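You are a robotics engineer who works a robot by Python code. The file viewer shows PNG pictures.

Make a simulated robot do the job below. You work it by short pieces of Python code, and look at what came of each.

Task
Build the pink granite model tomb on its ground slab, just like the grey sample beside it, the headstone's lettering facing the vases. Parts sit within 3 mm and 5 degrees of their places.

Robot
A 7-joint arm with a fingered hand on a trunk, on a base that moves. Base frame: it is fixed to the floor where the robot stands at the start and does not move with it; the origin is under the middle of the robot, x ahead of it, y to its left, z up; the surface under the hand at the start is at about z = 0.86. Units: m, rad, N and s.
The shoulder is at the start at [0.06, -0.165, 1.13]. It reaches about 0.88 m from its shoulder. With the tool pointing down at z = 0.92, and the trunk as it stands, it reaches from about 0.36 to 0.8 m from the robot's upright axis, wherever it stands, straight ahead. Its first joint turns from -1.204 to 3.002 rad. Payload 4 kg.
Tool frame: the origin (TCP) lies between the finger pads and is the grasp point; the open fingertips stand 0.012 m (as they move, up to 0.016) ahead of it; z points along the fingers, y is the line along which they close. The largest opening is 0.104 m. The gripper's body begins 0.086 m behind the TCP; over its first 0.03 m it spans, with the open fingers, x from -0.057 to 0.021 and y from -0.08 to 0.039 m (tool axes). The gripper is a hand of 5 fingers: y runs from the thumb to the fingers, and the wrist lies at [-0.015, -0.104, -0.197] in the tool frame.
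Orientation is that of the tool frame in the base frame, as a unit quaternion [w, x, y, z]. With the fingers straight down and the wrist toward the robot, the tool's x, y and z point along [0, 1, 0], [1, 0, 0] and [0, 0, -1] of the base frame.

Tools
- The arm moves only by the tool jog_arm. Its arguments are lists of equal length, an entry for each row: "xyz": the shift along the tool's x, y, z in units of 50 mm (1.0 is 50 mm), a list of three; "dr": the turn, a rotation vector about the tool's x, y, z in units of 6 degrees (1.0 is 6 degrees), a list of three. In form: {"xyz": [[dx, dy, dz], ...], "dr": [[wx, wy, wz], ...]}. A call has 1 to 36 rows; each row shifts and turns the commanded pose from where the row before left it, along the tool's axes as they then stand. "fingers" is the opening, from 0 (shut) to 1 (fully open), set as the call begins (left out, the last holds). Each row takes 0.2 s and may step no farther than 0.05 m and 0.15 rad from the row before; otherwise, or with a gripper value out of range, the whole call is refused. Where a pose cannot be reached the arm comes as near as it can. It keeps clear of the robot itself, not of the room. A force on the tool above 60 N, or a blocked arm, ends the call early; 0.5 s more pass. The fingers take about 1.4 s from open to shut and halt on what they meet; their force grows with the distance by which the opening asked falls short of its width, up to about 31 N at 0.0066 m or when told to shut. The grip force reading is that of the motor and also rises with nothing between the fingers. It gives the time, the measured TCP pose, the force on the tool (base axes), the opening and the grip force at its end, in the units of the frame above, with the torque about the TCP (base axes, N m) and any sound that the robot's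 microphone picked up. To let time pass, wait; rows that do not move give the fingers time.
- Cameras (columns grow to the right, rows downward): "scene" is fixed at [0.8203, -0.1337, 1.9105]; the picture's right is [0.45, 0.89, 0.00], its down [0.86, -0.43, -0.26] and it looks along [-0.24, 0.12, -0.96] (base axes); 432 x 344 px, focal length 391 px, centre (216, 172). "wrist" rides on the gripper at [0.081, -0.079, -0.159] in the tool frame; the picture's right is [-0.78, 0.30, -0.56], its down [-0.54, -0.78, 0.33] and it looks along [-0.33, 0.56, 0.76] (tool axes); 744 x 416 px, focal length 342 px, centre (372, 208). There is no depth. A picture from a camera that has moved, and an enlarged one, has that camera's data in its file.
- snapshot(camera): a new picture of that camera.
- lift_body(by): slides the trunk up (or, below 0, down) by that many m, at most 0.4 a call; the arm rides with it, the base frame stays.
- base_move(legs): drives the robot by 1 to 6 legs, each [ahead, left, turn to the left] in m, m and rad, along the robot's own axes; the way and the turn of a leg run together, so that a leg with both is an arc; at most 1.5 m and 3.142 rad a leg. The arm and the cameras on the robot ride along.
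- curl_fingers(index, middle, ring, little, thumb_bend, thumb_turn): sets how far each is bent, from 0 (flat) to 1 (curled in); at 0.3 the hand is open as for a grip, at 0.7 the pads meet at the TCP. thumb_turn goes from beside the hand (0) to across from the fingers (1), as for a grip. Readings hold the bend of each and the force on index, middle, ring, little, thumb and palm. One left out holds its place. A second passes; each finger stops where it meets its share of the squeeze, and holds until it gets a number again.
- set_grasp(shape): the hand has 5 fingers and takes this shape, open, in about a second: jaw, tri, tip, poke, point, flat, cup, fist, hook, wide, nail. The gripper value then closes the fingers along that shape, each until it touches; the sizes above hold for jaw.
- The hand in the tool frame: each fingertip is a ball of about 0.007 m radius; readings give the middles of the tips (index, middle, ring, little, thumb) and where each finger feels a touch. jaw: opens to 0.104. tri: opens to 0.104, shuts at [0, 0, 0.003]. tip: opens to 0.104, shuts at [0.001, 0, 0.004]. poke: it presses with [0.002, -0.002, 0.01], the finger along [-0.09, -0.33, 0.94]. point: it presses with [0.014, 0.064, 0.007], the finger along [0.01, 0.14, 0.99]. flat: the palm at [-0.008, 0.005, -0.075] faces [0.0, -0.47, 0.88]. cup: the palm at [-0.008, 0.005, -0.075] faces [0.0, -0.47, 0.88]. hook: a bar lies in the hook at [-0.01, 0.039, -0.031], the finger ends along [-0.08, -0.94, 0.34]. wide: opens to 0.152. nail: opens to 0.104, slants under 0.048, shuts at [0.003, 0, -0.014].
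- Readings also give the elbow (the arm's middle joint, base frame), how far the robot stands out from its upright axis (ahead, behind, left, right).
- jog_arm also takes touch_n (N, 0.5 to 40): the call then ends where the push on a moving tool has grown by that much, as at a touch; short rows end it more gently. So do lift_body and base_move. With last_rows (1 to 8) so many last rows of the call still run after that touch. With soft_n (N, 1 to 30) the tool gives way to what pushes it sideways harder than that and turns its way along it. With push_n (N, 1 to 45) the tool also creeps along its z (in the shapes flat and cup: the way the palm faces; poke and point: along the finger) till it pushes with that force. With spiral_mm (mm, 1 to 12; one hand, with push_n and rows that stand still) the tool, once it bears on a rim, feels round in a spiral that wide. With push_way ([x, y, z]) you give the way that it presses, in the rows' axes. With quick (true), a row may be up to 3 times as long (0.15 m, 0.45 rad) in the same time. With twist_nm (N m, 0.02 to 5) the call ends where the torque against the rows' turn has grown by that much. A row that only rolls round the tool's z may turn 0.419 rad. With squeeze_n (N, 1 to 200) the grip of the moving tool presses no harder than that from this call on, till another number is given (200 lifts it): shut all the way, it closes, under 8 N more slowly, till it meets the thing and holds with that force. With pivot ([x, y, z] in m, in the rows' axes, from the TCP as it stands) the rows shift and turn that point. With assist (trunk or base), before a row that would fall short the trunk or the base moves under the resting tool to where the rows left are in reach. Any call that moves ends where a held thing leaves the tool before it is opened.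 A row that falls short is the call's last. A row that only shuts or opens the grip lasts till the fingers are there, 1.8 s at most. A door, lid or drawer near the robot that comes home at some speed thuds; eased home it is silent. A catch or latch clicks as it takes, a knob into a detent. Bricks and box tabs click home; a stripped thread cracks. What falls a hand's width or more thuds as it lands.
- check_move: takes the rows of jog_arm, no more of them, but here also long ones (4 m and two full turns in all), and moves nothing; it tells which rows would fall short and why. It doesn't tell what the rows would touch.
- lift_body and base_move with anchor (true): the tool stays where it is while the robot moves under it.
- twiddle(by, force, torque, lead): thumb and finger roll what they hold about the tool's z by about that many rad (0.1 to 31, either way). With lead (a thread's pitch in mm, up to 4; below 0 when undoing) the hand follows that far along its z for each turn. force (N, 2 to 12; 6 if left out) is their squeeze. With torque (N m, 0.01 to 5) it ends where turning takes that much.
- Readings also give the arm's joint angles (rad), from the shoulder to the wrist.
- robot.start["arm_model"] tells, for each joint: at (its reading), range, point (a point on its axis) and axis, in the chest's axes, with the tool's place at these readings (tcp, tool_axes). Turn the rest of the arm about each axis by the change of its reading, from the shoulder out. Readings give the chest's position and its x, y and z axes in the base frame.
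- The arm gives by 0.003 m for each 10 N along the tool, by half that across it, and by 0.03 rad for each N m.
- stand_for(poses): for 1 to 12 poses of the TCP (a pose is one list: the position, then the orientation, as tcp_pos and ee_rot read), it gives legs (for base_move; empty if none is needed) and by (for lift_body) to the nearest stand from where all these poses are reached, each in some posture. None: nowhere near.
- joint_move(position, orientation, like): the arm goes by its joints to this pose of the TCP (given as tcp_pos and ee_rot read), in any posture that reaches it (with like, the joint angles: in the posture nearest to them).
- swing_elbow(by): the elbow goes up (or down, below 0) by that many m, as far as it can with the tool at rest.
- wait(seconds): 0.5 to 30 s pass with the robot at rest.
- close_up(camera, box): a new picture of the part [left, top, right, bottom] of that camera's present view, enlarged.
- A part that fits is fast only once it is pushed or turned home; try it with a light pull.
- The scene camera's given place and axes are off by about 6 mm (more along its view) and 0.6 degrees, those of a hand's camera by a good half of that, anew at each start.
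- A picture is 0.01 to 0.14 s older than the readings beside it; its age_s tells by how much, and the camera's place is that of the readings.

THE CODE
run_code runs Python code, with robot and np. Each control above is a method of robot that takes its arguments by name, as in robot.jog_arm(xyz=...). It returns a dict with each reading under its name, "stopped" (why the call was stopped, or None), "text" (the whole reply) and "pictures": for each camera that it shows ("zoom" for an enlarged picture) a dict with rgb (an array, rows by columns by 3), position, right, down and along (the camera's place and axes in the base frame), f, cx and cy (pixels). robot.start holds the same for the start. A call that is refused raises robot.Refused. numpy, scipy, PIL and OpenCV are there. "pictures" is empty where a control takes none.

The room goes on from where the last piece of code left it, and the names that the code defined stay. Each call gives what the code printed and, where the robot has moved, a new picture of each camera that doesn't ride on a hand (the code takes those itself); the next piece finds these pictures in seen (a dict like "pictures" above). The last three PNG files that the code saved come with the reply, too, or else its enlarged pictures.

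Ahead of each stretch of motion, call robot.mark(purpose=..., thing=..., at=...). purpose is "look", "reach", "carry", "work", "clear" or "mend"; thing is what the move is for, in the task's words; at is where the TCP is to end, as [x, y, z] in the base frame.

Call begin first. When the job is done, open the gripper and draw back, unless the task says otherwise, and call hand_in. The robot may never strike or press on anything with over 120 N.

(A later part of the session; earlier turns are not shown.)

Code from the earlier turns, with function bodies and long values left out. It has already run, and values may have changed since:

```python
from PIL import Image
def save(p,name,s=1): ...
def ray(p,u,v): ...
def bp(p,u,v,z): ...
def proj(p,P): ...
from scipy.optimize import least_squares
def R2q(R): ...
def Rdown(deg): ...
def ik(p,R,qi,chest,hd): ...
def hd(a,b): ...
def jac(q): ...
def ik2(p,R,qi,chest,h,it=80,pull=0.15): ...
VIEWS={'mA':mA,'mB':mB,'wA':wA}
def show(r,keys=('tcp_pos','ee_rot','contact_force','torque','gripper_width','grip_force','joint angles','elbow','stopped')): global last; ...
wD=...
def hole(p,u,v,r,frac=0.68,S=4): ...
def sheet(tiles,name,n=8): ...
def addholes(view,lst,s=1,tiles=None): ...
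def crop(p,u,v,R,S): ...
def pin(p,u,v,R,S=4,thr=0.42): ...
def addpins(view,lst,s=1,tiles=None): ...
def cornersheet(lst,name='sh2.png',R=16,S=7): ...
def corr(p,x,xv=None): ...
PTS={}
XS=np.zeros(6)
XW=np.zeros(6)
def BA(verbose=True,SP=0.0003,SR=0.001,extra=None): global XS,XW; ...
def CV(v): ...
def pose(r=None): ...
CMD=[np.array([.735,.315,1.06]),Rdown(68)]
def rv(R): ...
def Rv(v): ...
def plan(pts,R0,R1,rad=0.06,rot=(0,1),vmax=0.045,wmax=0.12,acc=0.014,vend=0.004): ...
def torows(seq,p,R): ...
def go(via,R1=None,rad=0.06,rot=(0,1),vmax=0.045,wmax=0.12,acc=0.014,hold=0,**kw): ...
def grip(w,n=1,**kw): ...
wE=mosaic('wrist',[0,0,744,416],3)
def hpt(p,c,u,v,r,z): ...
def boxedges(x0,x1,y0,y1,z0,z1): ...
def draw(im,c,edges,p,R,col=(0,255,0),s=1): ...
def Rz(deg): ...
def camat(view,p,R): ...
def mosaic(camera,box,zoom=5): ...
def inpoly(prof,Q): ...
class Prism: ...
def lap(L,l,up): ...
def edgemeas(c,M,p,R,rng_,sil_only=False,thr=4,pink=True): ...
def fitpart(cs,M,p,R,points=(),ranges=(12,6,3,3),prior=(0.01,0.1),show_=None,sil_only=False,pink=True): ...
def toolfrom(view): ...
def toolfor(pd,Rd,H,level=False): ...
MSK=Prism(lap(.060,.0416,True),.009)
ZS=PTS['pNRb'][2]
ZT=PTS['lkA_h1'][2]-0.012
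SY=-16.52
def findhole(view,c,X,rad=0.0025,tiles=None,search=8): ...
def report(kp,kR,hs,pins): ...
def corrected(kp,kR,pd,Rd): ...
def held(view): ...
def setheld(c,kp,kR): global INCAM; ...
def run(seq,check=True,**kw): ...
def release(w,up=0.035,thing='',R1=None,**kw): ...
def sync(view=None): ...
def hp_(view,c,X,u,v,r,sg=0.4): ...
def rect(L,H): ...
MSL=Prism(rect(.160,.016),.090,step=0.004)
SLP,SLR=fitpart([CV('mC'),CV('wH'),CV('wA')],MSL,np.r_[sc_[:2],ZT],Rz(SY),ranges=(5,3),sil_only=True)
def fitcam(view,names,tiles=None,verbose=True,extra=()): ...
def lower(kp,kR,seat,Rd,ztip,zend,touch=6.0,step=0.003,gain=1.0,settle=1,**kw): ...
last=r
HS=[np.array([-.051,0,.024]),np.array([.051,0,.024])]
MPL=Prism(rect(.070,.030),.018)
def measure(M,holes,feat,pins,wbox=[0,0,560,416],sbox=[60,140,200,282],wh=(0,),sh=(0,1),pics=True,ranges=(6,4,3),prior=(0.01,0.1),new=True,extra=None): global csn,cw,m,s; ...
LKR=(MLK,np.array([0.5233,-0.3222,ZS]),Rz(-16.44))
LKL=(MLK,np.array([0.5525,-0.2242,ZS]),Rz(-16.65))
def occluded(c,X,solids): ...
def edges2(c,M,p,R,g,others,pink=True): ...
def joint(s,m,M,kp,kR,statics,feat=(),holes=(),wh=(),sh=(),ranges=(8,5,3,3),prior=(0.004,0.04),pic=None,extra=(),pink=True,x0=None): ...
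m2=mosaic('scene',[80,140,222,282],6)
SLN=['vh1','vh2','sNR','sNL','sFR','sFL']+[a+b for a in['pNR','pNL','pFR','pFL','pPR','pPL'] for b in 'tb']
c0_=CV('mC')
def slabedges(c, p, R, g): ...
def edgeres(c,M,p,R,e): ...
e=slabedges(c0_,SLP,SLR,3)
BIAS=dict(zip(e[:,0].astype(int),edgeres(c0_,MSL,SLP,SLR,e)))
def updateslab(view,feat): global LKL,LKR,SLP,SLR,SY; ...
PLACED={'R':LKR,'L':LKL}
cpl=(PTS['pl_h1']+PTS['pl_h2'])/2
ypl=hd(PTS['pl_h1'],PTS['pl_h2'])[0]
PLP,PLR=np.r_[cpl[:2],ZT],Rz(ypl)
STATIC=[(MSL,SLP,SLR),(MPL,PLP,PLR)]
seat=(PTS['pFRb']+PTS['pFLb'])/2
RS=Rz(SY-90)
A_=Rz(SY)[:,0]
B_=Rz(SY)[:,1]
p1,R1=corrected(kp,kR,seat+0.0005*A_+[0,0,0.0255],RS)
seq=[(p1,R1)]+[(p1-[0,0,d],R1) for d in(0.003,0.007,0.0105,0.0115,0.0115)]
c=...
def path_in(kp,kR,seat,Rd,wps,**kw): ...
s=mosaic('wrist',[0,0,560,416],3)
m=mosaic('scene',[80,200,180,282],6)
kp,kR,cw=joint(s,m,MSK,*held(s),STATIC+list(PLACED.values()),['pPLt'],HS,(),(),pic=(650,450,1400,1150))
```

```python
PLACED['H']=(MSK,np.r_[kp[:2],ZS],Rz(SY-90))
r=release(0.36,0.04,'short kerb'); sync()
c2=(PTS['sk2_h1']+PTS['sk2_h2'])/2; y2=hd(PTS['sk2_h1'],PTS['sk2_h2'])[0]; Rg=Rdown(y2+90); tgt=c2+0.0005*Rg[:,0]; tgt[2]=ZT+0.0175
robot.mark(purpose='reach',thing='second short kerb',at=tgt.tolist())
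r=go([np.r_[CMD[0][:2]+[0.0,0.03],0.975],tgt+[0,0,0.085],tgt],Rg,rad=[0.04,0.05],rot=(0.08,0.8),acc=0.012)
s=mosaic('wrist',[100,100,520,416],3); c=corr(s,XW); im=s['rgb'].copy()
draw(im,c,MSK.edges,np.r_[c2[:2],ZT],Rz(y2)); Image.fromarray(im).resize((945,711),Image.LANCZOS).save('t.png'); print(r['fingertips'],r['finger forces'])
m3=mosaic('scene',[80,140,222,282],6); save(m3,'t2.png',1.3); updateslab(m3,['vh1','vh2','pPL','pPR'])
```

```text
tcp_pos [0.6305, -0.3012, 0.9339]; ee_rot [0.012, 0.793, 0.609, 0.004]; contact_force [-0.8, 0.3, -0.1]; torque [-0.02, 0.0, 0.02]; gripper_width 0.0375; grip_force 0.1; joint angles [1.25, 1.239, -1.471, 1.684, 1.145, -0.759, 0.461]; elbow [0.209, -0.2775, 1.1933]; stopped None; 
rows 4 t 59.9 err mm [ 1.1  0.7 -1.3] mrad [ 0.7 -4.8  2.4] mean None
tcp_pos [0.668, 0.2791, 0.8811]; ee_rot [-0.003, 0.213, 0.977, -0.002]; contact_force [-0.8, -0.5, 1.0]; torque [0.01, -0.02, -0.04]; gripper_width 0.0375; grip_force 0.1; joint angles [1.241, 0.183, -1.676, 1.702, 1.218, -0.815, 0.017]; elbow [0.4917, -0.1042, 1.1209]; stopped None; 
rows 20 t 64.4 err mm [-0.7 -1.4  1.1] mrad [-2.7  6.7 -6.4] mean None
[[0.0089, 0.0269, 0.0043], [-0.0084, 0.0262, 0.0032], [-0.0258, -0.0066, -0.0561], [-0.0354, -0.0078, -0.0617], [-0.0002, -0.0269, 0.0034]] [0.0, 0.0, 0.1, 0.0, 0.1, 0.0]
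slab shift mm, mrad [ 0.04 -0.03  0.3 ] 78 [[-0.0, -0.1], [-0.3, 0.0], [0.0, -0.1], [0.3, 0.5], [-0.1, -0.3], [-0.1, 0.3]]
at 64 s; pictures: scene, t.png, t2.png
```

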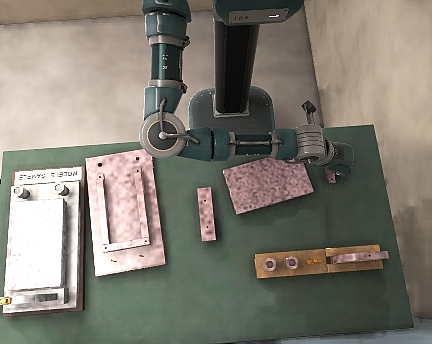

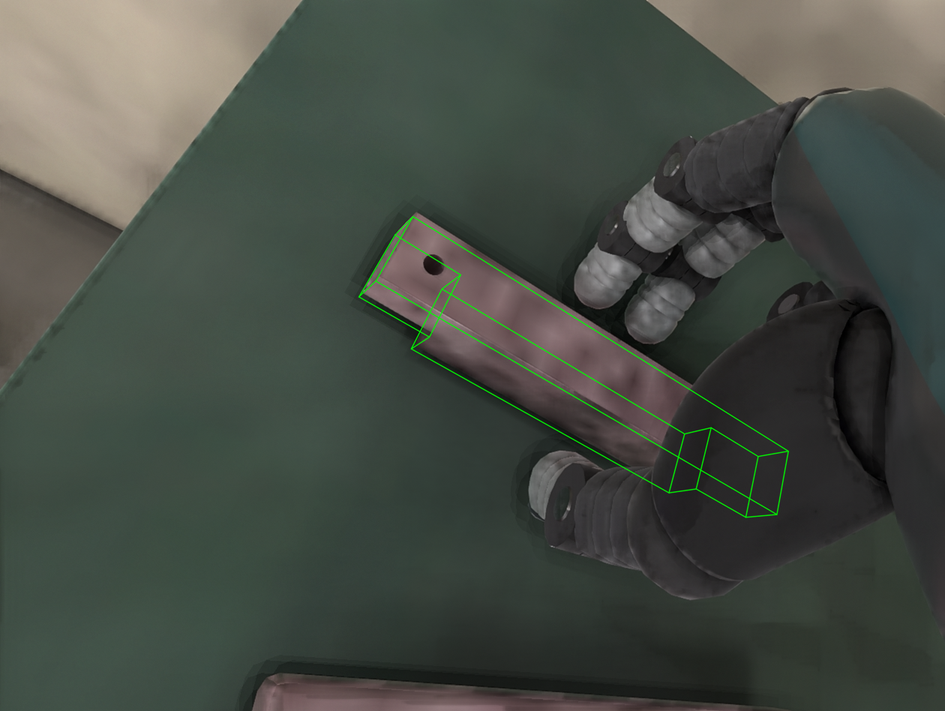

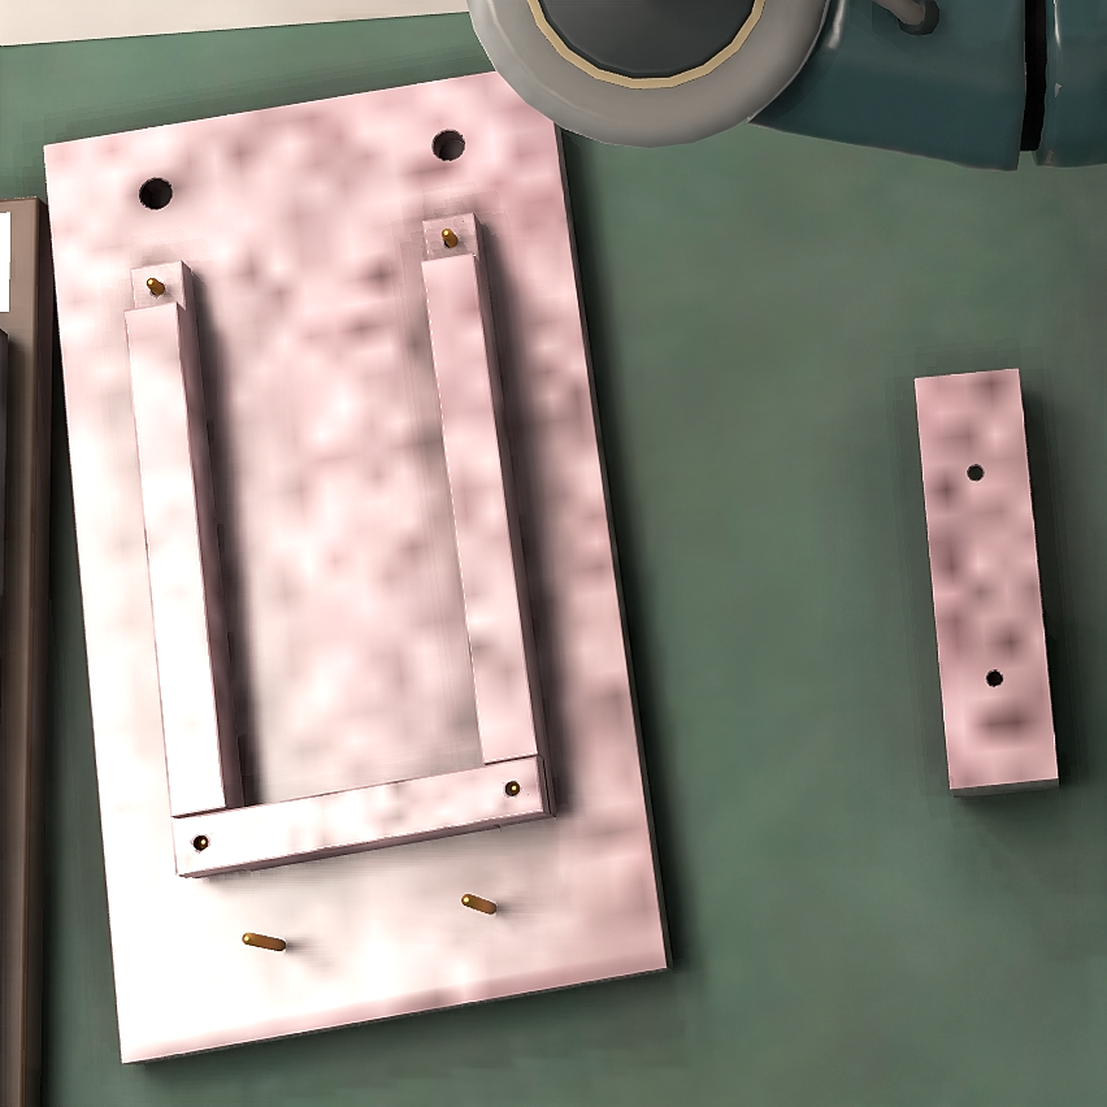

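```python
sync(s)
r=run([(tgt,Rg)]*5,fingers=0.0,squeeze_n=15); print(r['finger forces'],r['fingertips'])
s=mosaic('wrist',[100,100,520,416],3); c=corr(s,XW)
kp,kR=np.r_[c2[:2],ZT],Rz(y2)
kp,kR=fitpart([c],MSK,kp,kR,points=[(c,HS[0],*findhole(s,c,kp+kR@HS[0],search=15),0.4)],ranges=(20,12,6,3,3),prior=(0.003,0.03))
setheld(c,kp,kR); tp,tR=toolfrom(s); HOLD=(tR.T@(kp-tp),tR.T@kR); print(HOLD)
assert min(r['finger forces'][0],r['finger forces'][1])>2 and np.linalg.norm(HOLD[0]-[0,-0.001,0.016])<0.004
seat=(PTS['pNRb']+PTS['pNLb'])/2; RS=Rz(SY-90); A_=Rz(SY)[:,0]; B_=Rz(SY)[:,1]
hp,hR=toolfor(seat+[0,0,0.029]-0.001*A_,RS,HOLD,True); print(hp)
robot.mark(purpose='carry',thing='second short kerb',at=(hp-[0,0,0.029]).tolist())
r=go([np.r_[CMD[0][:2],0.962],np.r_[hp[:2],0.962],hp],hR,rad=[0.05,0.03],rot=(0.1,0.9),acc=0.012,hold=2)
print(r['finger forces'],r['fingertips'])
s=mosaic('wrist',[0,0,560,416],3); m=mosaic('scene',[70,130,190,230],6); save(s,'t.png',0.75); save(m,'t2.png',1.3)
```

```text
tcp_pos [0.6696, 0.2814, 0.8783]; ee_rot [0.0, 0.208, 0.978, -0.002]; contact_force [-1.0, -0.3, 2.0]; torque [0.0, -0.01, -0.01]; gripper_width 0.0121; grip_force 15.2; joint angles [1.239, 0.178, -1.679, 1.7, 1.211, -0.812, 0.014]; elbow [0.4938, -0.104, 1.1191]; stopped None; 
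rows 5 t 66.5 err mm [ 0.9  0.9 -1.7] mrad [-3.9  0.8  3.8] mean [-0.17, -0.01, 0.4]
[7.0, 7.4, 0.1, 0.0, 14.2, 0.0] [[0.0084, 0.0124, 0.0043], [-0.0094, 0.0114, 0.0045], [-0.025, -0.0071, -0.0618], [-0.0355, -0.0083, -0.0668], [0.0004, -0.0147, 0.003]]
fit [0.6686 0.2794 0.8632] ypr [-25.47   0.12  -0.61] n [124] sd [0.18 0.25 0.58 5.31 6.39 3.75] pts [[0.1, -0.0]]
(array([-0.0003, -0.0012,  0.0158]), array([[-0.9997, -0.0256, -0.0042],
       [-0.0256,  0.9996,  0.0069],
       [ 0.0041,  0.007 , -1.    ]]))
[ 0.4463 -0.2468  0.9233]
tcp_pos [0.4475, -0.2451, 0.922]; ee_rot [-0.001, 0.794, 0.608, -0.002]; contact_force [-0.3, -0.5, -1.5]; torque [0.04, 0.0, 0.0]; gripper_width 0.0113; grip_force 15.2; joint angles [1.18, 1.751, -1.62, 2.203, 0.974, -0.607, 0.607]; elbow [0.0496, -0.2385, 1.2466]; stopped None; 
rows 21 t 71.7 err mm [ 1.2  1.7 -1.3] mrad [-0.8  4.4  3.4] mean [0.08, 0.05, -1.07]
[6.1, 8.0, 0.0, 0.0, 14.1, 0.0] [[0.0084, 0.0124, 0.0043], [-0.0082, 0.0123, 0.0041], [-0.0248, -0.0043, -0.065], [-0.0374, -0.0049, -0.0701], [0.0005, -0.016, 0.0034]]
at 72 s; pictures: scene, t.png, t2.png
```

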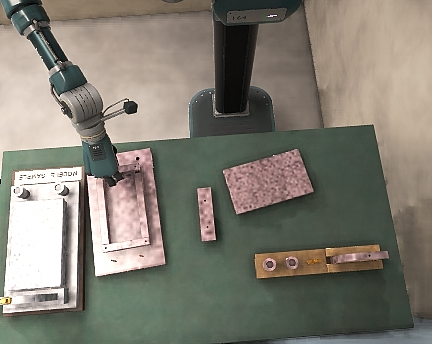

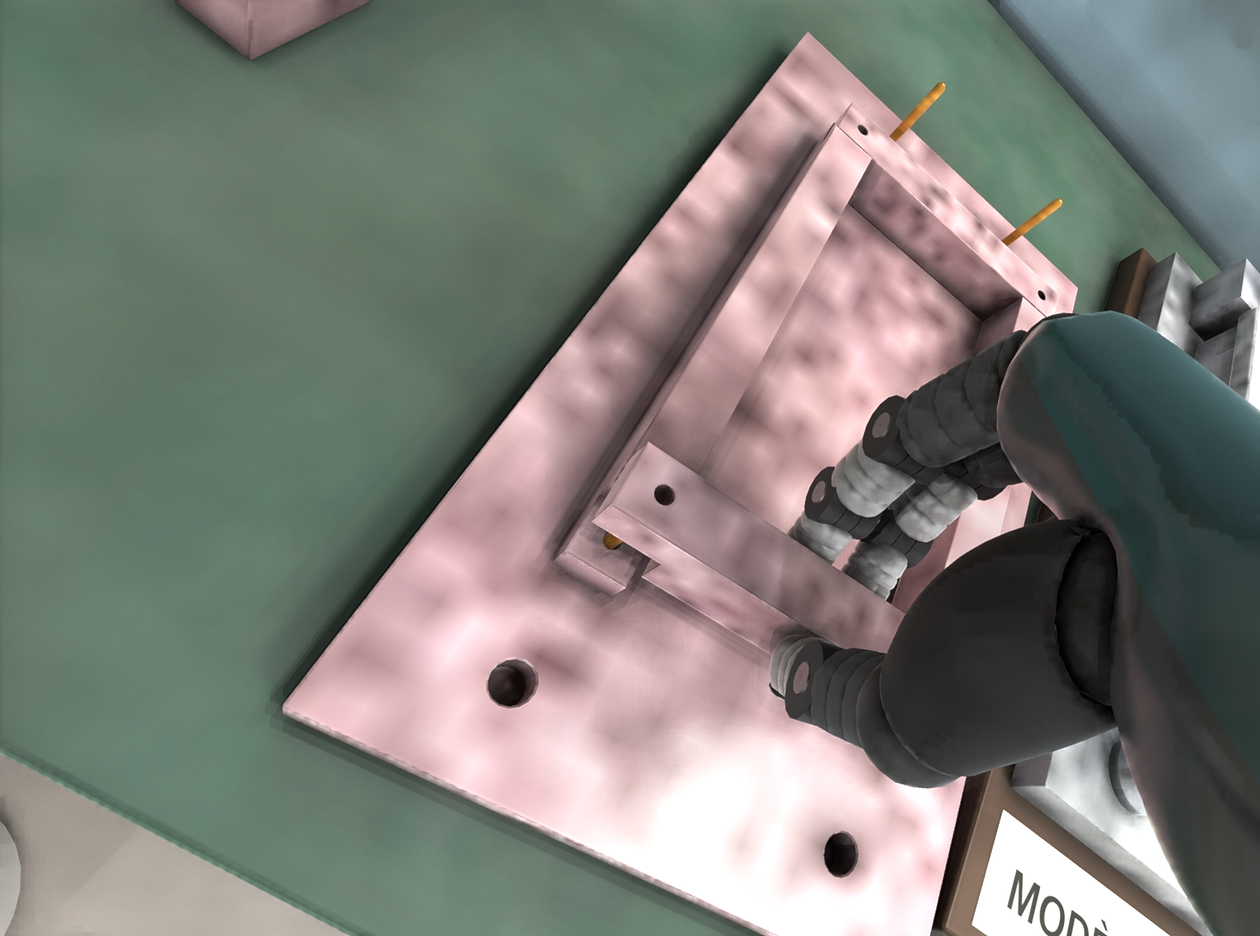

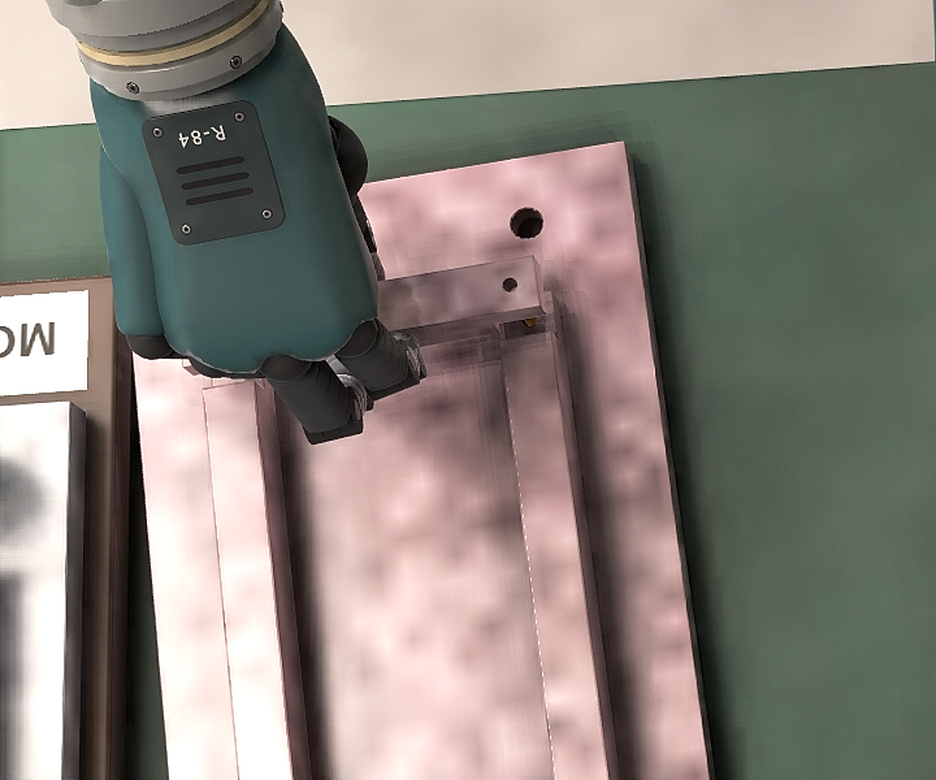

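```python
c3=corr(m3,XS)
for k in 'LR':
    M,p_,R_=PLACED[k]; a,b=fitpart([c3],M,p_,R_,ranges=(3,3),prior=(0.0004,0.002)); print(k,[(Rz(SY).T@(a+b@[x,0,0]-PTS[n+k+'b'])*1000).round(2) for x,n in((-.096,'pN'),(.096,'pF'))])
kp,kR,cw=joint(s,m,MSK,*held(s),STATIC+list(PLACED.values()),['vh1','vh2','pPLt','pPRt'],HS,(0,),(0,),pic=None)
report(kp,kR,HS,['pNLb','pNRb'])
d=Rz(SY).T@(kp-seat); assert np.abs(d[:2]).max()<0.005
p1,R1=corrected(kp,kR,seat-0.0012*A_+[0,0,0.0255],RS)
seq=[(p1,R1)]+[(p1-[0,0,d],R1) for d in(0.003,0.007,0.0105,0.0115,0.0115)]
r=run(seq,touch_n=3)
s=mosaic('wrist',[0,0,560,416],3); m=mosaic('scene',[70,130,190,230],6)
kp,kR,cw=joint(s,m,MSK,*held(s),STATIC+list(PLACED.values()),['vh1','vh2','pPLt','pPRt'],HS,(0,),(0,),pic=(600,400,1400,1050))
report(kp,kR,HS,['pNLb','pNRb'])
for k in 'LR':
    M,p_,R_=PLACED[k]; a,b=fitpart([cw,c3],M,p_,R_,ranges=(4,3),prior=(0.0004,0.002)); print(k,(Rz(SY).T@(a+b@[-.096,0,0]-PTS['pN'+k+'b'])*1000).round(2))
```

```text
fit [ 0.5526 -0.2263  0.8783] ypr [-16.57  -0.27  -0.79] n [373] sd [0.19 0.1  0.6  4.96 2.09 0.94] pts []
L [array([ 0.14, -0.75, -0.7 ]), array([ 0.21, -0.04,  0.21])]
fit [ 0.5232 -0.3241  0.8785] ypr [-16.65  -0.44  -1.52] n [222] sd [0.18 0.12 0.41 6.61 1.97 1.22] pts []
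R [array([ 0.14, -0.63, -0.82]), array([ 0.2 , -0.22,  0.63])]
cam [-1.21  0.86 -0.13 -1.77 -1.59  0.5 ] sd [0.08 0.07 0.17 0.66 0.95 0.42] inhand [ -0.5   0.6   0.3  -4.1 -14.9  -2.5] sd [0.1 0.1 0.2 4.  5.4 2.3]
 static [(186, 0.55), (39, 0.42), (73, 0.41), (336, 0.69), (181, 0.45)] part 130 122 [('vh1', [2.8, -0.8]), ('vh2', [4.1, -1.4]), ('pPLt', [-1.9, 1.7]), ('pPRt', [-2.4, 1.8])] [('w', [0.6, 0.3]), ('s', [0.9, -0.1])]
 part [ 0.4456 -0.2456  0.9043] [-106.33    0.43   -1.14]
pNLb underside hole - pin foot (along, across, up) mm [-1.17  1.3  26.08]
pNRb underside hole - pin foot (along, across, up) mm [-0.38  1.43 25.34]
tcp_pos [0.4475, -0.2478, 0.9117]; ee_rot [0.009, 0.796, 0.605, 0.003]; contact_force [0.6, 0.0, -1.8]; torque [-0.03, 0.02, 0.0]; gripper_width 0.0113; grip_force 15.3; joint angles [1.169, 1.745, -1.656, 2.194, 0.89, -0.56, 0.672]; elbow [0.0507, -0.2341, 1.2449]; stopped None; 
rows 6 t 73.0 err mm [ 2.3 -0.   0.1] mrad [2.1 1.3 4.1] mean None
cam [ 0.36  0.25 -0.84 -1.93 -1.49 -0.08] sd [0.07 0.06 0.16 0.75 0.9  0.42] inhand [ 0.1  0.1 -0.1 -3.1  2.9 -1.1] sd [0.1 0.1 0.2 3.6 4.3 2.3]
 static [(186, 0.59), (16, 0.58), (77, 0.47), (344, 0.71), (175, 0.44)] part 132 136 [('vh1', [2.8, -1.1]), ('vh2', [5.1, -1.9]), ('pPLt', [-2.1, 1.9]), ('pPRt', [-2.6, 1.9])] [('w', [0.3, 0.0]), ('s', [1.0, -0.0])]
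 part [ 0.4452 -0.248   0.8942] [-106.88    0.11   -0.06]
pNLb underside hole - pin foot (along, across, up) mm [-0.42 -1.1  15.73]
pNRb underside hole - pin foot (along, across, up) mm [-0.6  -0.98 15.55]
fit [ 0.5527 -0.2262  0.8783] ypr [-16.72  -0.04  -0.33] n [350, 379] sd [0.09 0.05 0.17 2.17 1.7  0.43] pts []
L [ 0.13 -0.29 -0.35]
fit [ 0.5231 -0.3241  0.8783] ypr [-16.76  -0.19  -0.57] n [101, 220] sd [0.13 0.09 0.17 5.23 1.75 1.05] pts []
R [ 0.04 -0.42 -0.59]
at 73 s; pictures: scene, sh.png, t.png
```

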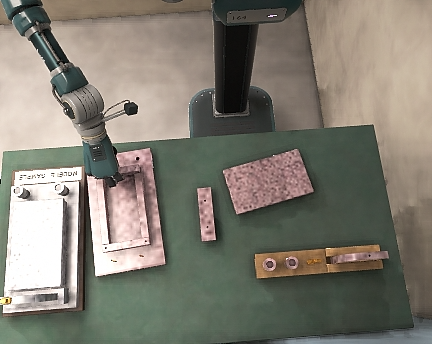

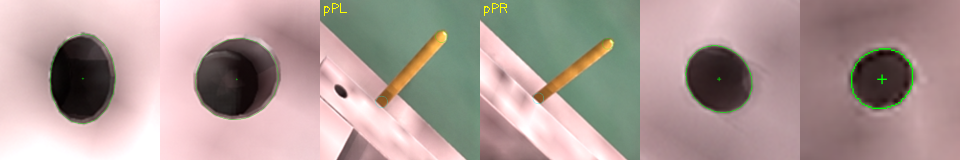

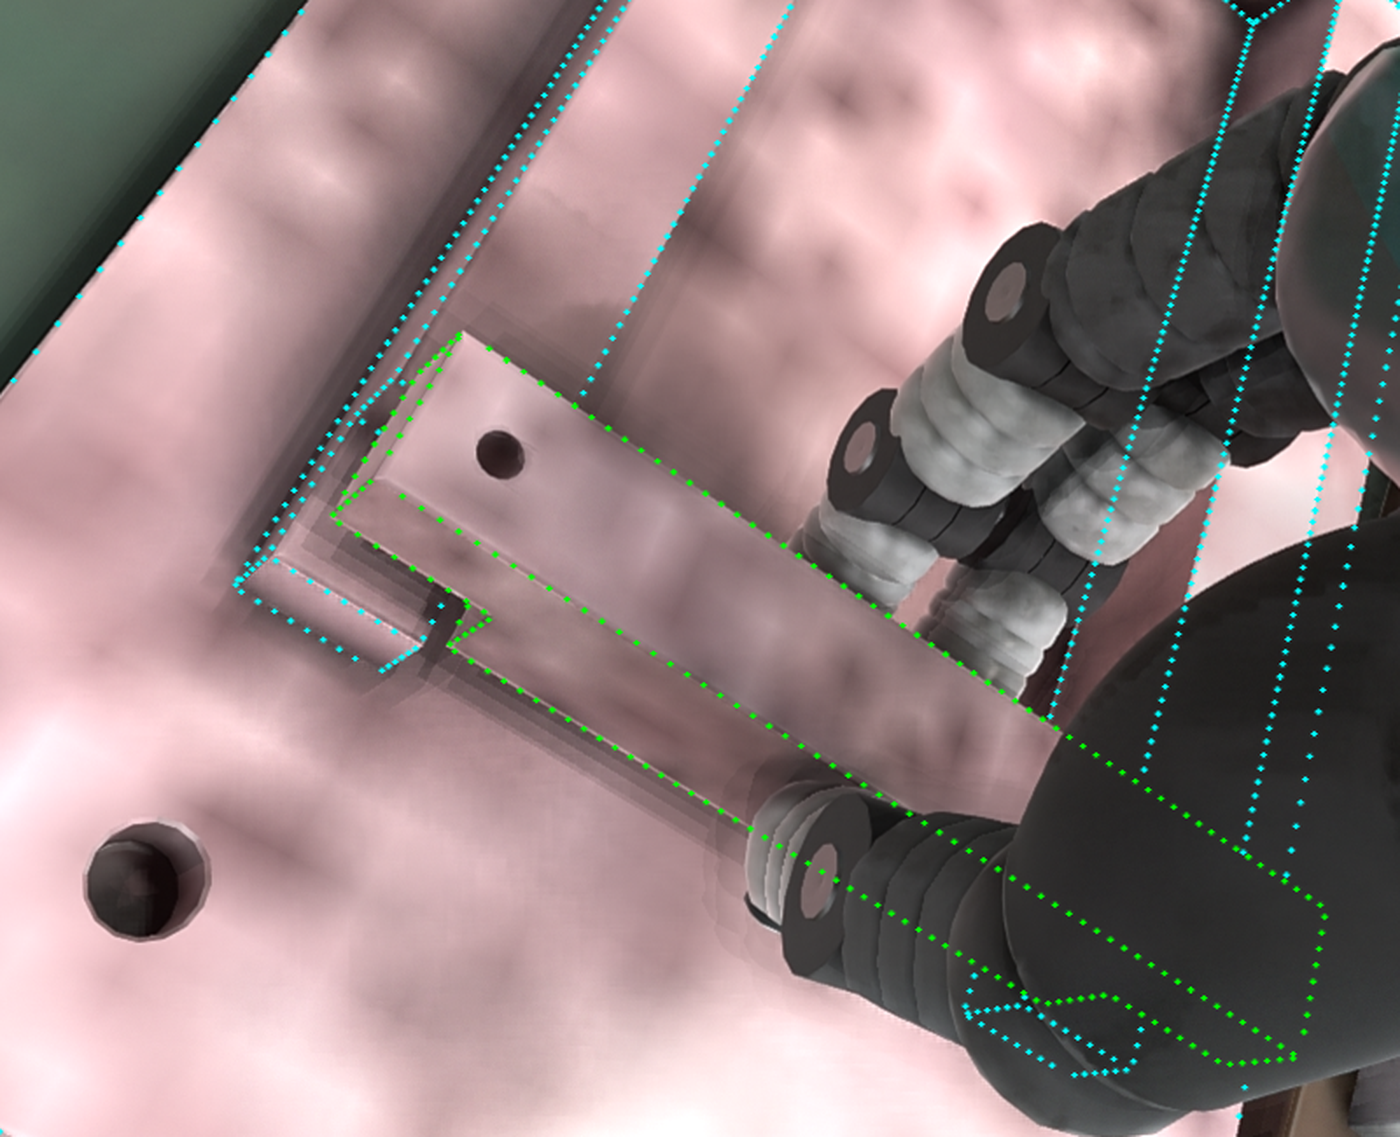

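```python
r=path_in(kp,kR,seat,RS,[(-0.7,-.35,14.8),(-0.7,-.3,13.3),(-0.6,-.3,11.5),(-0.4,-.3,10),(-0.1,-.2,8.5),(-0.1,-.2,6),(-0.1,-.2,3),(-0.1,-.2,0.5),(-0.1,-.2,-1.5)],touch_n=5)
s=mosaic('wrist',[0,0,560,416],3); m=mosaic('scene',[70,130,190,230],6)
kp,kR,cw=joint(s,m,MSK,*held(s),STATIC+list(PLACED.values()),['vh1','vh2','pPLt','pPRt'],HS,(),(),pic=(600,400,1400,1050))
report(kp,kR,HS,['pNLb','pNRb']); print(r['finger forces'])
```

```text
tcp_pos [0.4479, -0.248, 0.8954]; ee_rot [0.014, 0.796, 0.606, 0.002]; contact_force [-0.7, -0.1, 0.9]; torque [0.02, 0.0, 0.01]; gripper_width 0.0117; grip_force 14.9; joint angles [1.155, 1.719, -1.698, 2.175, 0.782, -0.529, 0.756]; elbow [0.0571, -0.2409, 1.2413]; stopped None; 
rows 9 t 75.1 err mm [ 2.1 -1.   0.9] mrad [-4.9 -2.7  3.8] mean None
cam [-0.78  1.07 -0.52 -2.08 -0.86 -2.34] sd [0.06 0.06 0.14 1.1  0.73 0.43] inhand [-0.4 -0.1 -0.6  4.8 -3.8  6.5] sd [0.2 0.1 0.3 5.6 7.6 2.9]
 static [(192, 0.59), (87, 0.46), (343, 0.66), (188, 0.44)] part 133 93 [('vh1', [3.7, -1.1]), ('vh2', [5.4, -1.9]), ('pPLt', [-2.6, 2.2]), ('pPRt', [-3.0, 2.0])] []
 part [ 0.446  -0.2474  0.878 ] [-106.95    0.13    0.62]
pNLb underside hole - pin foot (along, across, up) mm [ 0.3  -0.35 -0.48]
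pNRb underside hole - pin foot (along, across, up) mm [-0.   -0.23 -0.7 ]
[5.5, 9.4, 0.0, 0.1, 15.1, 0.0]
at 75 s; pictures: scene, sh.png, t.png
```

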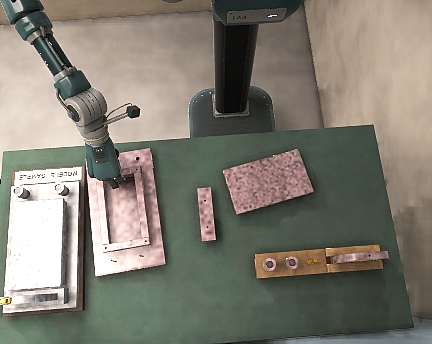

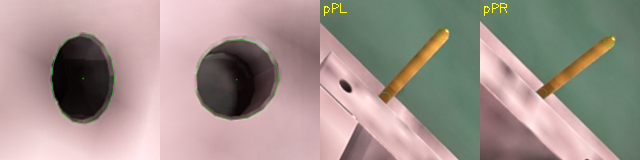

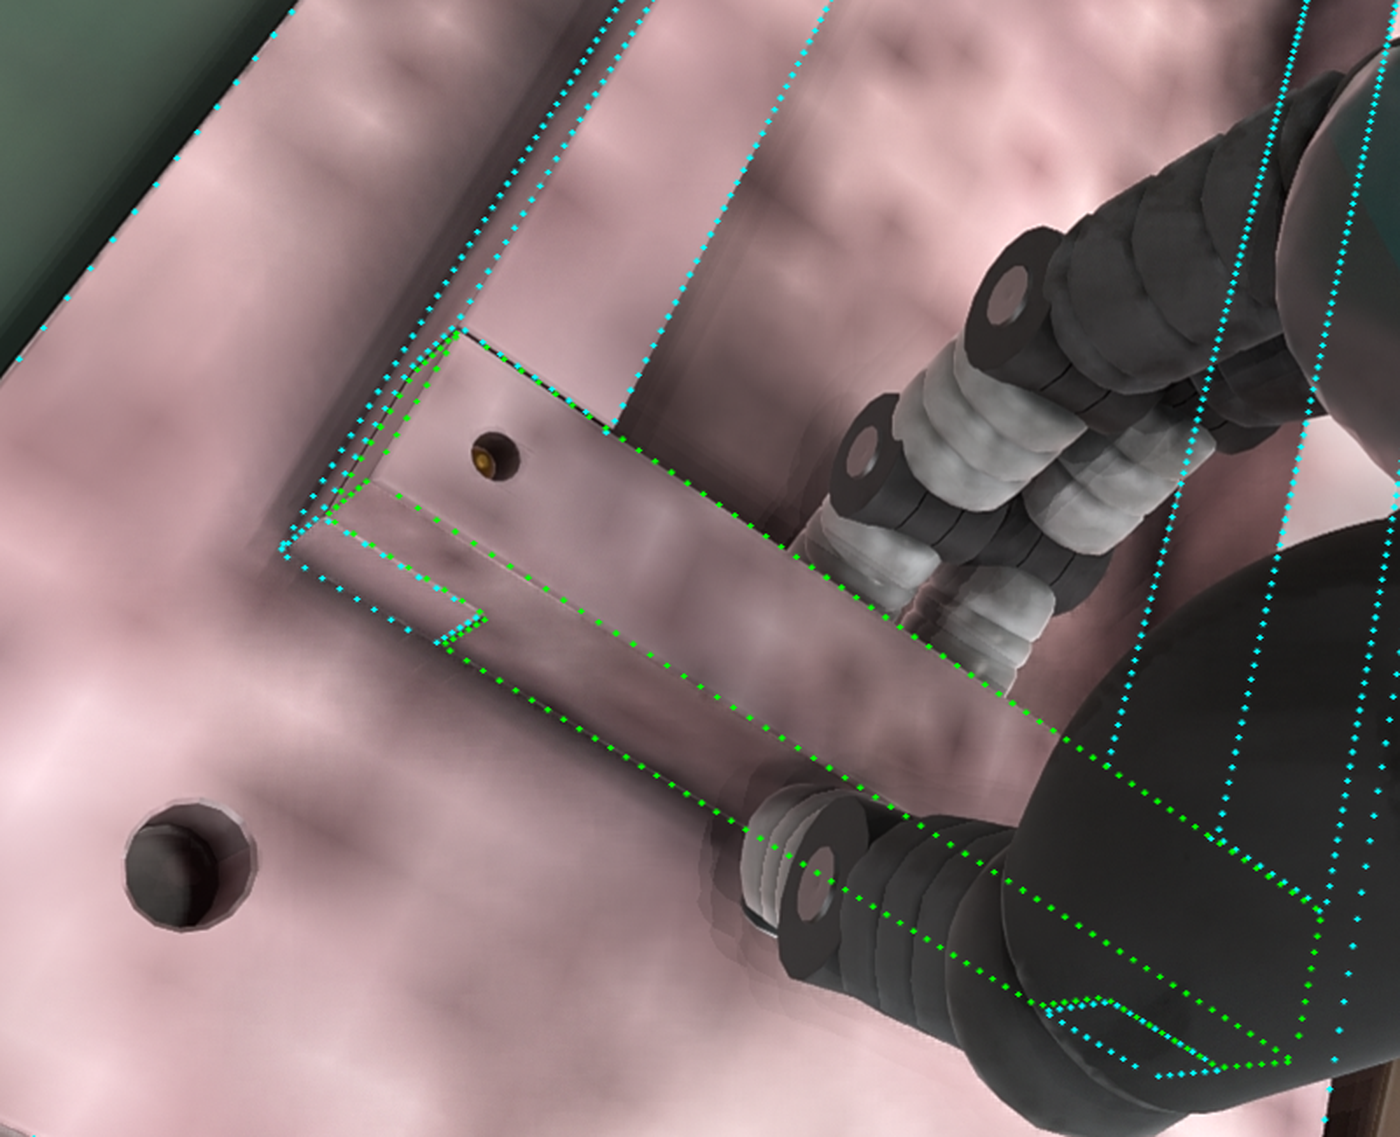

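```python
PLACED['F']=(MSK,np.r_[kp[:2],ZS],Rz(SY-90))
cH=CV('wH'); cB=CV('mB'); cA_=CV('wA')
def mk(L,W_,H): return Prism(rect(L,H),W_,step=0.004)
best=None
for H in (0.010,0.012,0.014):
    M=mk(.108,.063,H); a,b=fitpart([cB,cA_,cH],M,np.array([0.6425,0.105,0.882-H]),Rz(79.9),ranges=(10,5,3),sil_only=True,prior=(0.01,0.02))
    print(H,'under',a[2]-ZT,'top',a[2]+H-ZT,[np.median(np.abs(edgeres(c,M,a,b,edgemeas(c,M,a,b,4,True)))).round(2) for c in(cB,cA_,cH)])
    if H==0.012: CVP,CVR,MCV=a,b,M
im=VIEWS['wH']['rgb'].copy(); draw(im,cH,MCV.edges,CVP,CVR); Image.fromarray(im[0:280,1180:1520]).resize((1360,1120),Image.LANCZOS).save('t.png')
Image.fromarray(VIEWS['wI']['rgb'][0:320,0:200]).resize((800,1280),Image.LANCZOS).save('t2.png')
```

```text
fit [0.6418 0.1044 0.873 ] ypr [79.93 -0.6   0.76] n [173, 90, 92] sd [0.08 0.08 0.22 2.21 4.11 0.93] pts []
0.01 under 0.010434173916847755 top 0.020434173916847764 [np.float64(0.96), np.float64(0.27), np.float64(0.93)]
fit [0.6417 0.1045 0.8715] ypr [79.87 -0.16  1.42] n [175, 92, 89] sd [0.06 0.08 0.18 2.14 3.83 0.86] pts []
0.012 under 0.009013473117816528 top 0.02101347311781654 [np.float64(0.69), np.float64(0.45), np.float64(0.85)]
fit [0.6416 0.1046 0.8701] ypr [79.85  0.03  2.12] n [175, 92, 78] sd [0.05 0.09 0.16 2.18 3.48 0.79] pts []
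0.014 under 0.007551749564594812 top 0.021551749564594824 [np.float64(0.28), np.float64(0.55), np.float64(0.53)]
at 75 s; pictures: t.png, t2.png
```

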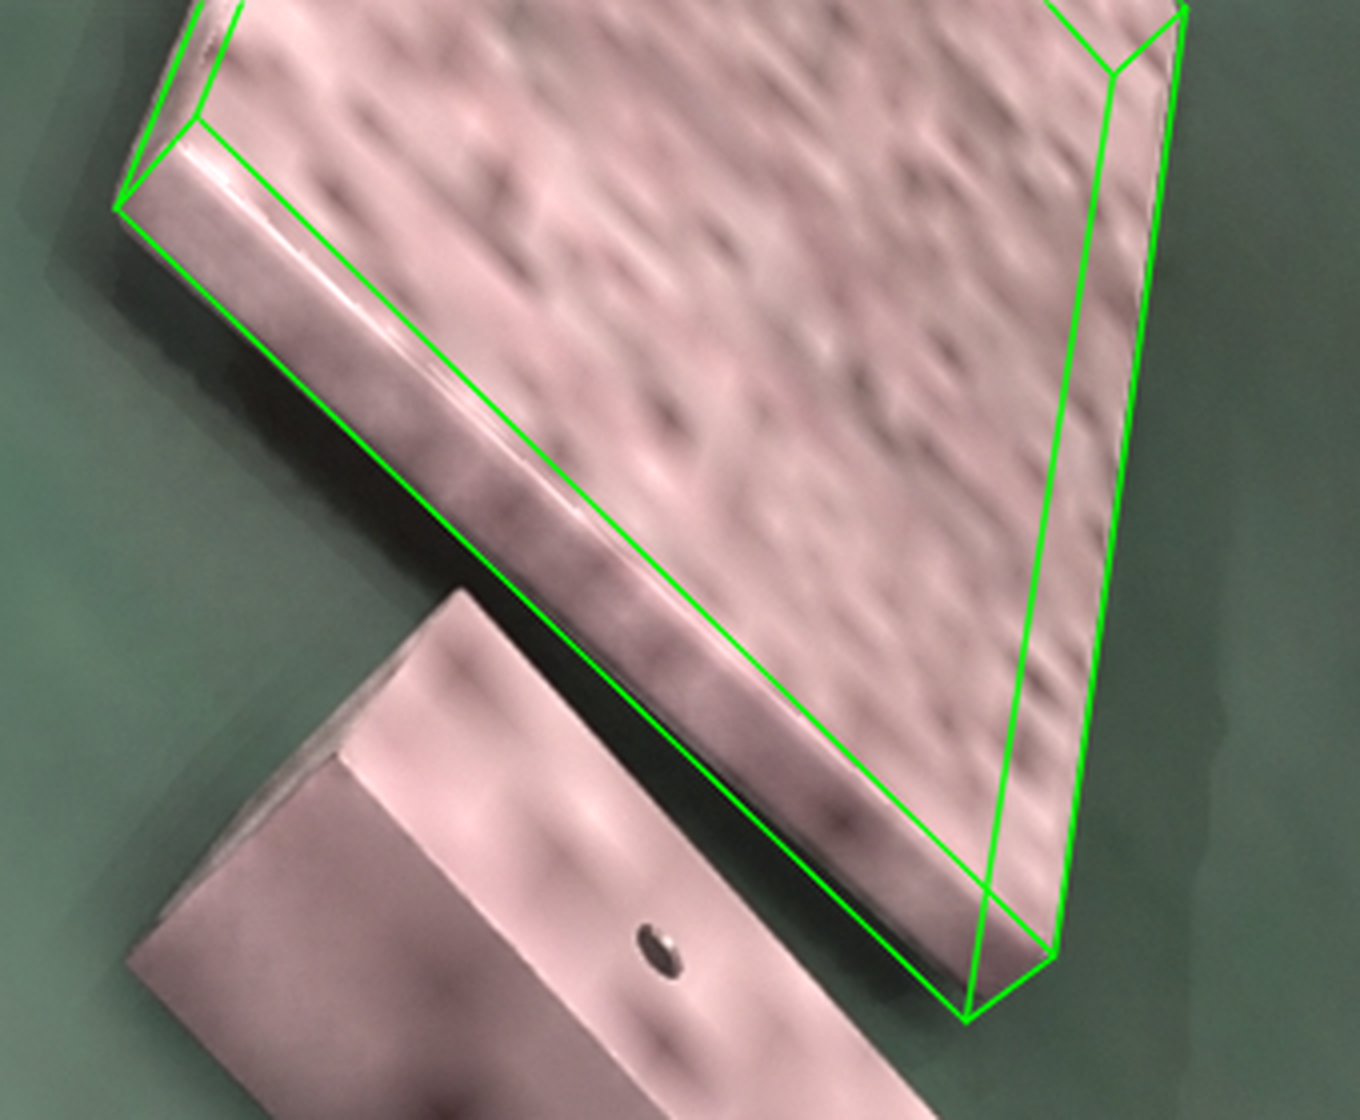

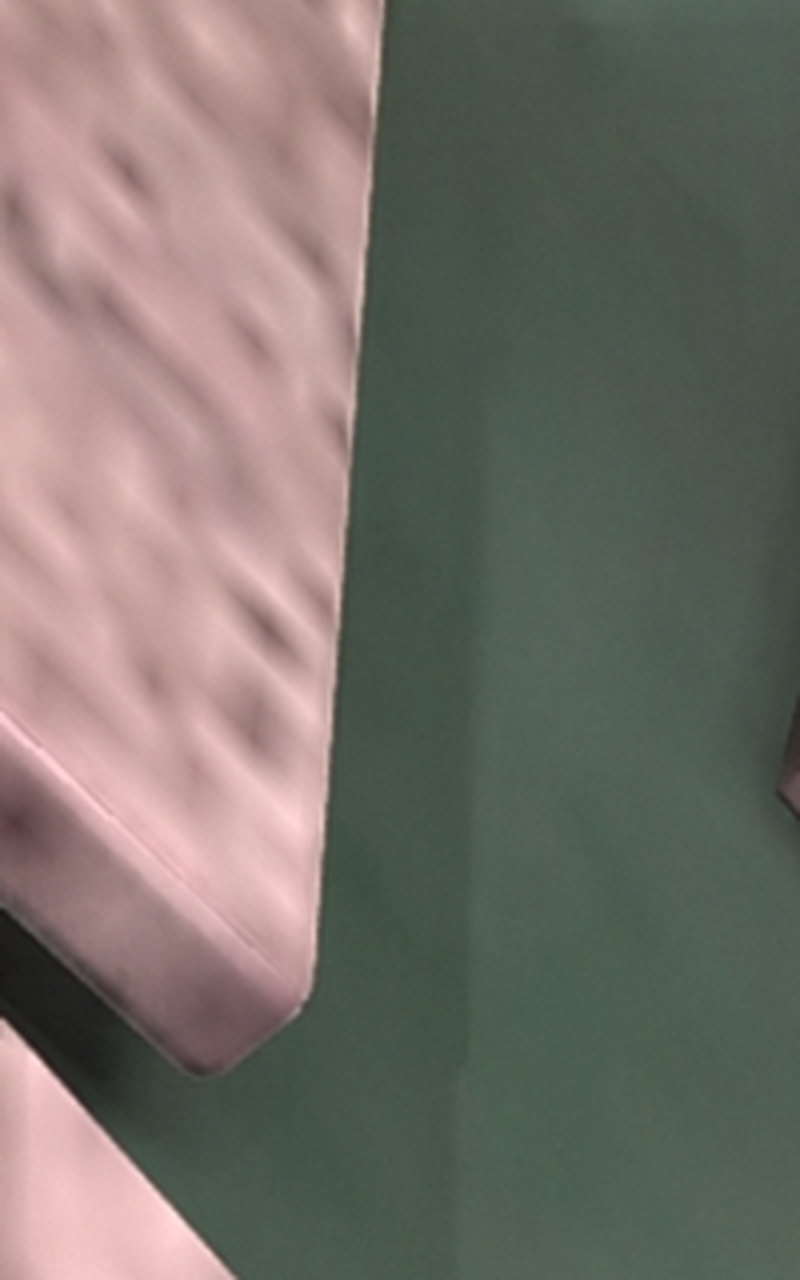

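```python
seatP=(PTS['pPRb']+PTS['pPLb'])/2
ch=np.array(last['chest position']); hdg=last['robot x, y, heading'][2]; qn=np.array(last['joint angles'])
for a in (SY+90,SY-90):
    for z in (0.90,0.96):
        print(a,z,ik2(np.r_[seatP[:2],z],Rdown(a),qn,ch,hdg))
r=release(0.36,0.04,'second short kerb')
robot.mark(purpose='reach',thing='plinth',at=[float(PLP[0]),float(PLP[1]),0.875])
r=robot.set_grasp(shape='wide'); print(r['text']); last=r
s=mosaic('wrist',[150,50,600,416],3); save(s,'t.png',0.8)
```

```text
73.22328228633307 0.9 (array([ 1.257 ,  0.5595, -1.0397,  0.3118,  1.7463, -1.6852, -1.9697]), np.float64(9.187539647822705e-11), array([ 0.4142, -0.2036,  1.1504]))
73.22328228633307 0.96 (array([ 1.3249,  0.6624, -1.1309,  0.5117,  1.8526, -1.7213, -1.8218]), np.float64(4.402378038671124e-16), array([ 0.391 , -0.2252,  1.1729]))
-106.77671771366693 0.9 (array([ 1.319 ,  0.7424, -1.5675,  1.2804,  0.8673, -1.6586,  2.0564]), np.float64(3.1919456926561495e-16), array([ 0.3674, -0.2374,  1.1668]))
-106.77671771366693 0.96 (array([ 1.4949,  0.7723, -1.6787,  1.342 ,  0.986 , -1.7071,  2.0513]), np.float64(4.72222382712008e-16), array([ 0.365 , -0.2448,  1.2109]))
tcp_pos [0.4496, -0.2467, 0.9341]; ee_rot [0.013, 0.796, 0.606, 0.002]; contact_force [0.0, -0.6, -0.4]; torque [-0.02, 0.02, 0.0]; gripper_width 0.0363; grip_force 0.0; joint angles [1.169, 1.772, -1.587, 2.227, 0.955, -0.609, 0.632]; elbow [0.0467, -0.2295, 1.2488]; stopped None; 
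rows 4 t 77.5 err mm [ 3.8  0.3 -0.4] mrad [-3.3 -1.5  3.8] mean None
time_s: 78.4
tcp_pos: [0.4491, -0.2479, 0.9329]
ee_rot: [0.013, 0.796, 0.606, 0.002]
contact_force: [-0.8, -0.1, -0.1]
torque: [-0.01, -0.01, 0.03]
gripper_width: 0.1495
grip_force: 0.0
shape: wide
bend: [0.15, 0.17, 0.16, 0.12, 0.0, 1.0]
finger forces: [0.1, 0.1, 0.0, 0.1, 0.0, 0.0]
fingertips: [[0.0058, 0.0803, -0.0131], [-0.0113, 0.0814, -0.0104], [-0.0283, 0.0788, -0.0142], [-0.0458, 0.0695, -0.0284], [-0.0016, -0.0823, -0.0144]]
joint angles: [1.168, 1.772, -1.588, 2.225, 0.955, -0.607, 0.632]
elbow: [0.0467, -0.2295, 1.2488]
trunk travel left (down, up): [-0.726, 0.184]
robot x, y, heading: [0.2277, 0.2376, -0.395]
stands out: [0.489, 0.24, 0.24, 0.572]
chest position: [0.224, 0.2311, 1.2308]
chest axes: [[0.9215, -0.3883, -0.0008], [0.3883, 0.9215, 0.0039], [-0.0008, -0.0039, 1.0]]
at 78 s; pictures: scene, t.png
```

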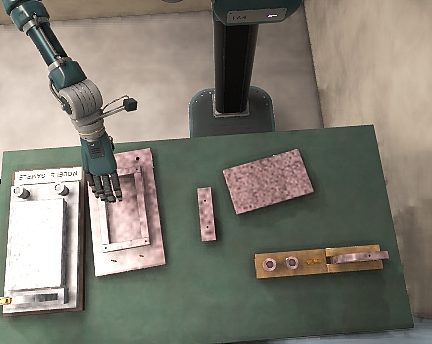

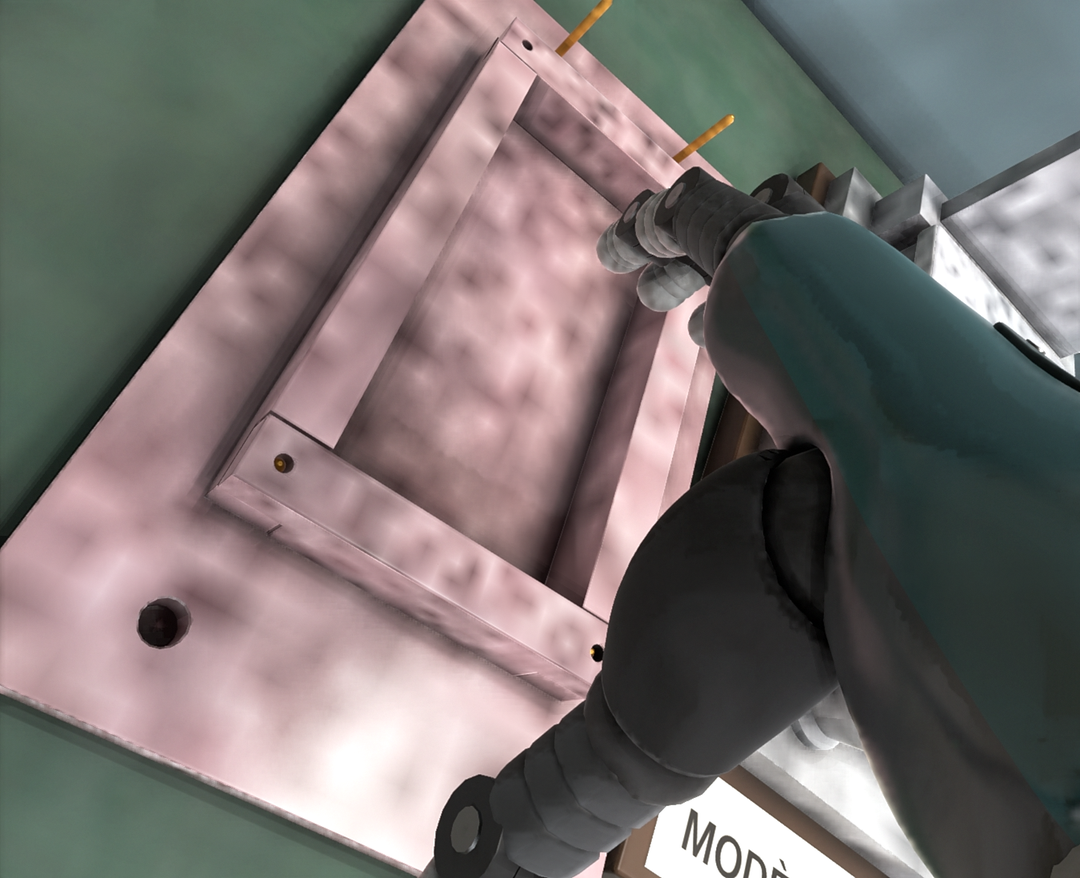

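```python
def ontool(view,u,v,x):
    c=corr(view,XW); tp,tR=toolfrom(view); o,d=ray(c,u,v); o=tR.T@(o-tp); d=tR.T@d; return o+d*(x-o[0])/d[0]
print('wide idx DIP',ontool(s,633/.8,207/.8,0.0135),'PIP',ontool(s,676/.8,190/.8,0.0145),'thumb IP',ontool(s,465/.8,828/.8,0.009))
print('jaw open idx DIP',ontool(wD,870/.75,398/.75,0.014),'PIP',ontool(wD,914/.75,378/.75,0.015),'thumb IP',ontool(wD,757/.75,812/.75,0.010))
print('jaw 48 idx DIP',ontool(wE,851/.75,450/.75,0.0135),'PIP',ontool(wE,909/.75,389/.75,0.0145),'thumb IP',ontool(wE,783/.75,752/.75,0.010))
Image.fromarray(s['rgb'][170:470,700:1000]).resize((900,900),Image.LANCZOS).save('t.png')
m=mosaic('scene',[70,150,142,215],6); save(m,'t2.png',2)
```

```text
wide idx DIP [ 0.0135  0.0814 -0.0283] PIP [ 0.0145  0.0715 -0.0483] thumb IP [ 0.009  -0.0649 -0.0343]
jaw open idx DIP [ 0.014   0.0551 -0.0126] PIP [ 0.015   0.0485 -0.0351] thumb IP [ 0.01   -0.053  -0.0215]
jaw 48 idx DIP [ 0.0135  0.0373 -0.0117] PIP [ 0.0145  0.046  -0.0335] thumb IP [ 0.01   -0.0417 -0.0236]
at 78 s; pictures: t.png, t2.png
```

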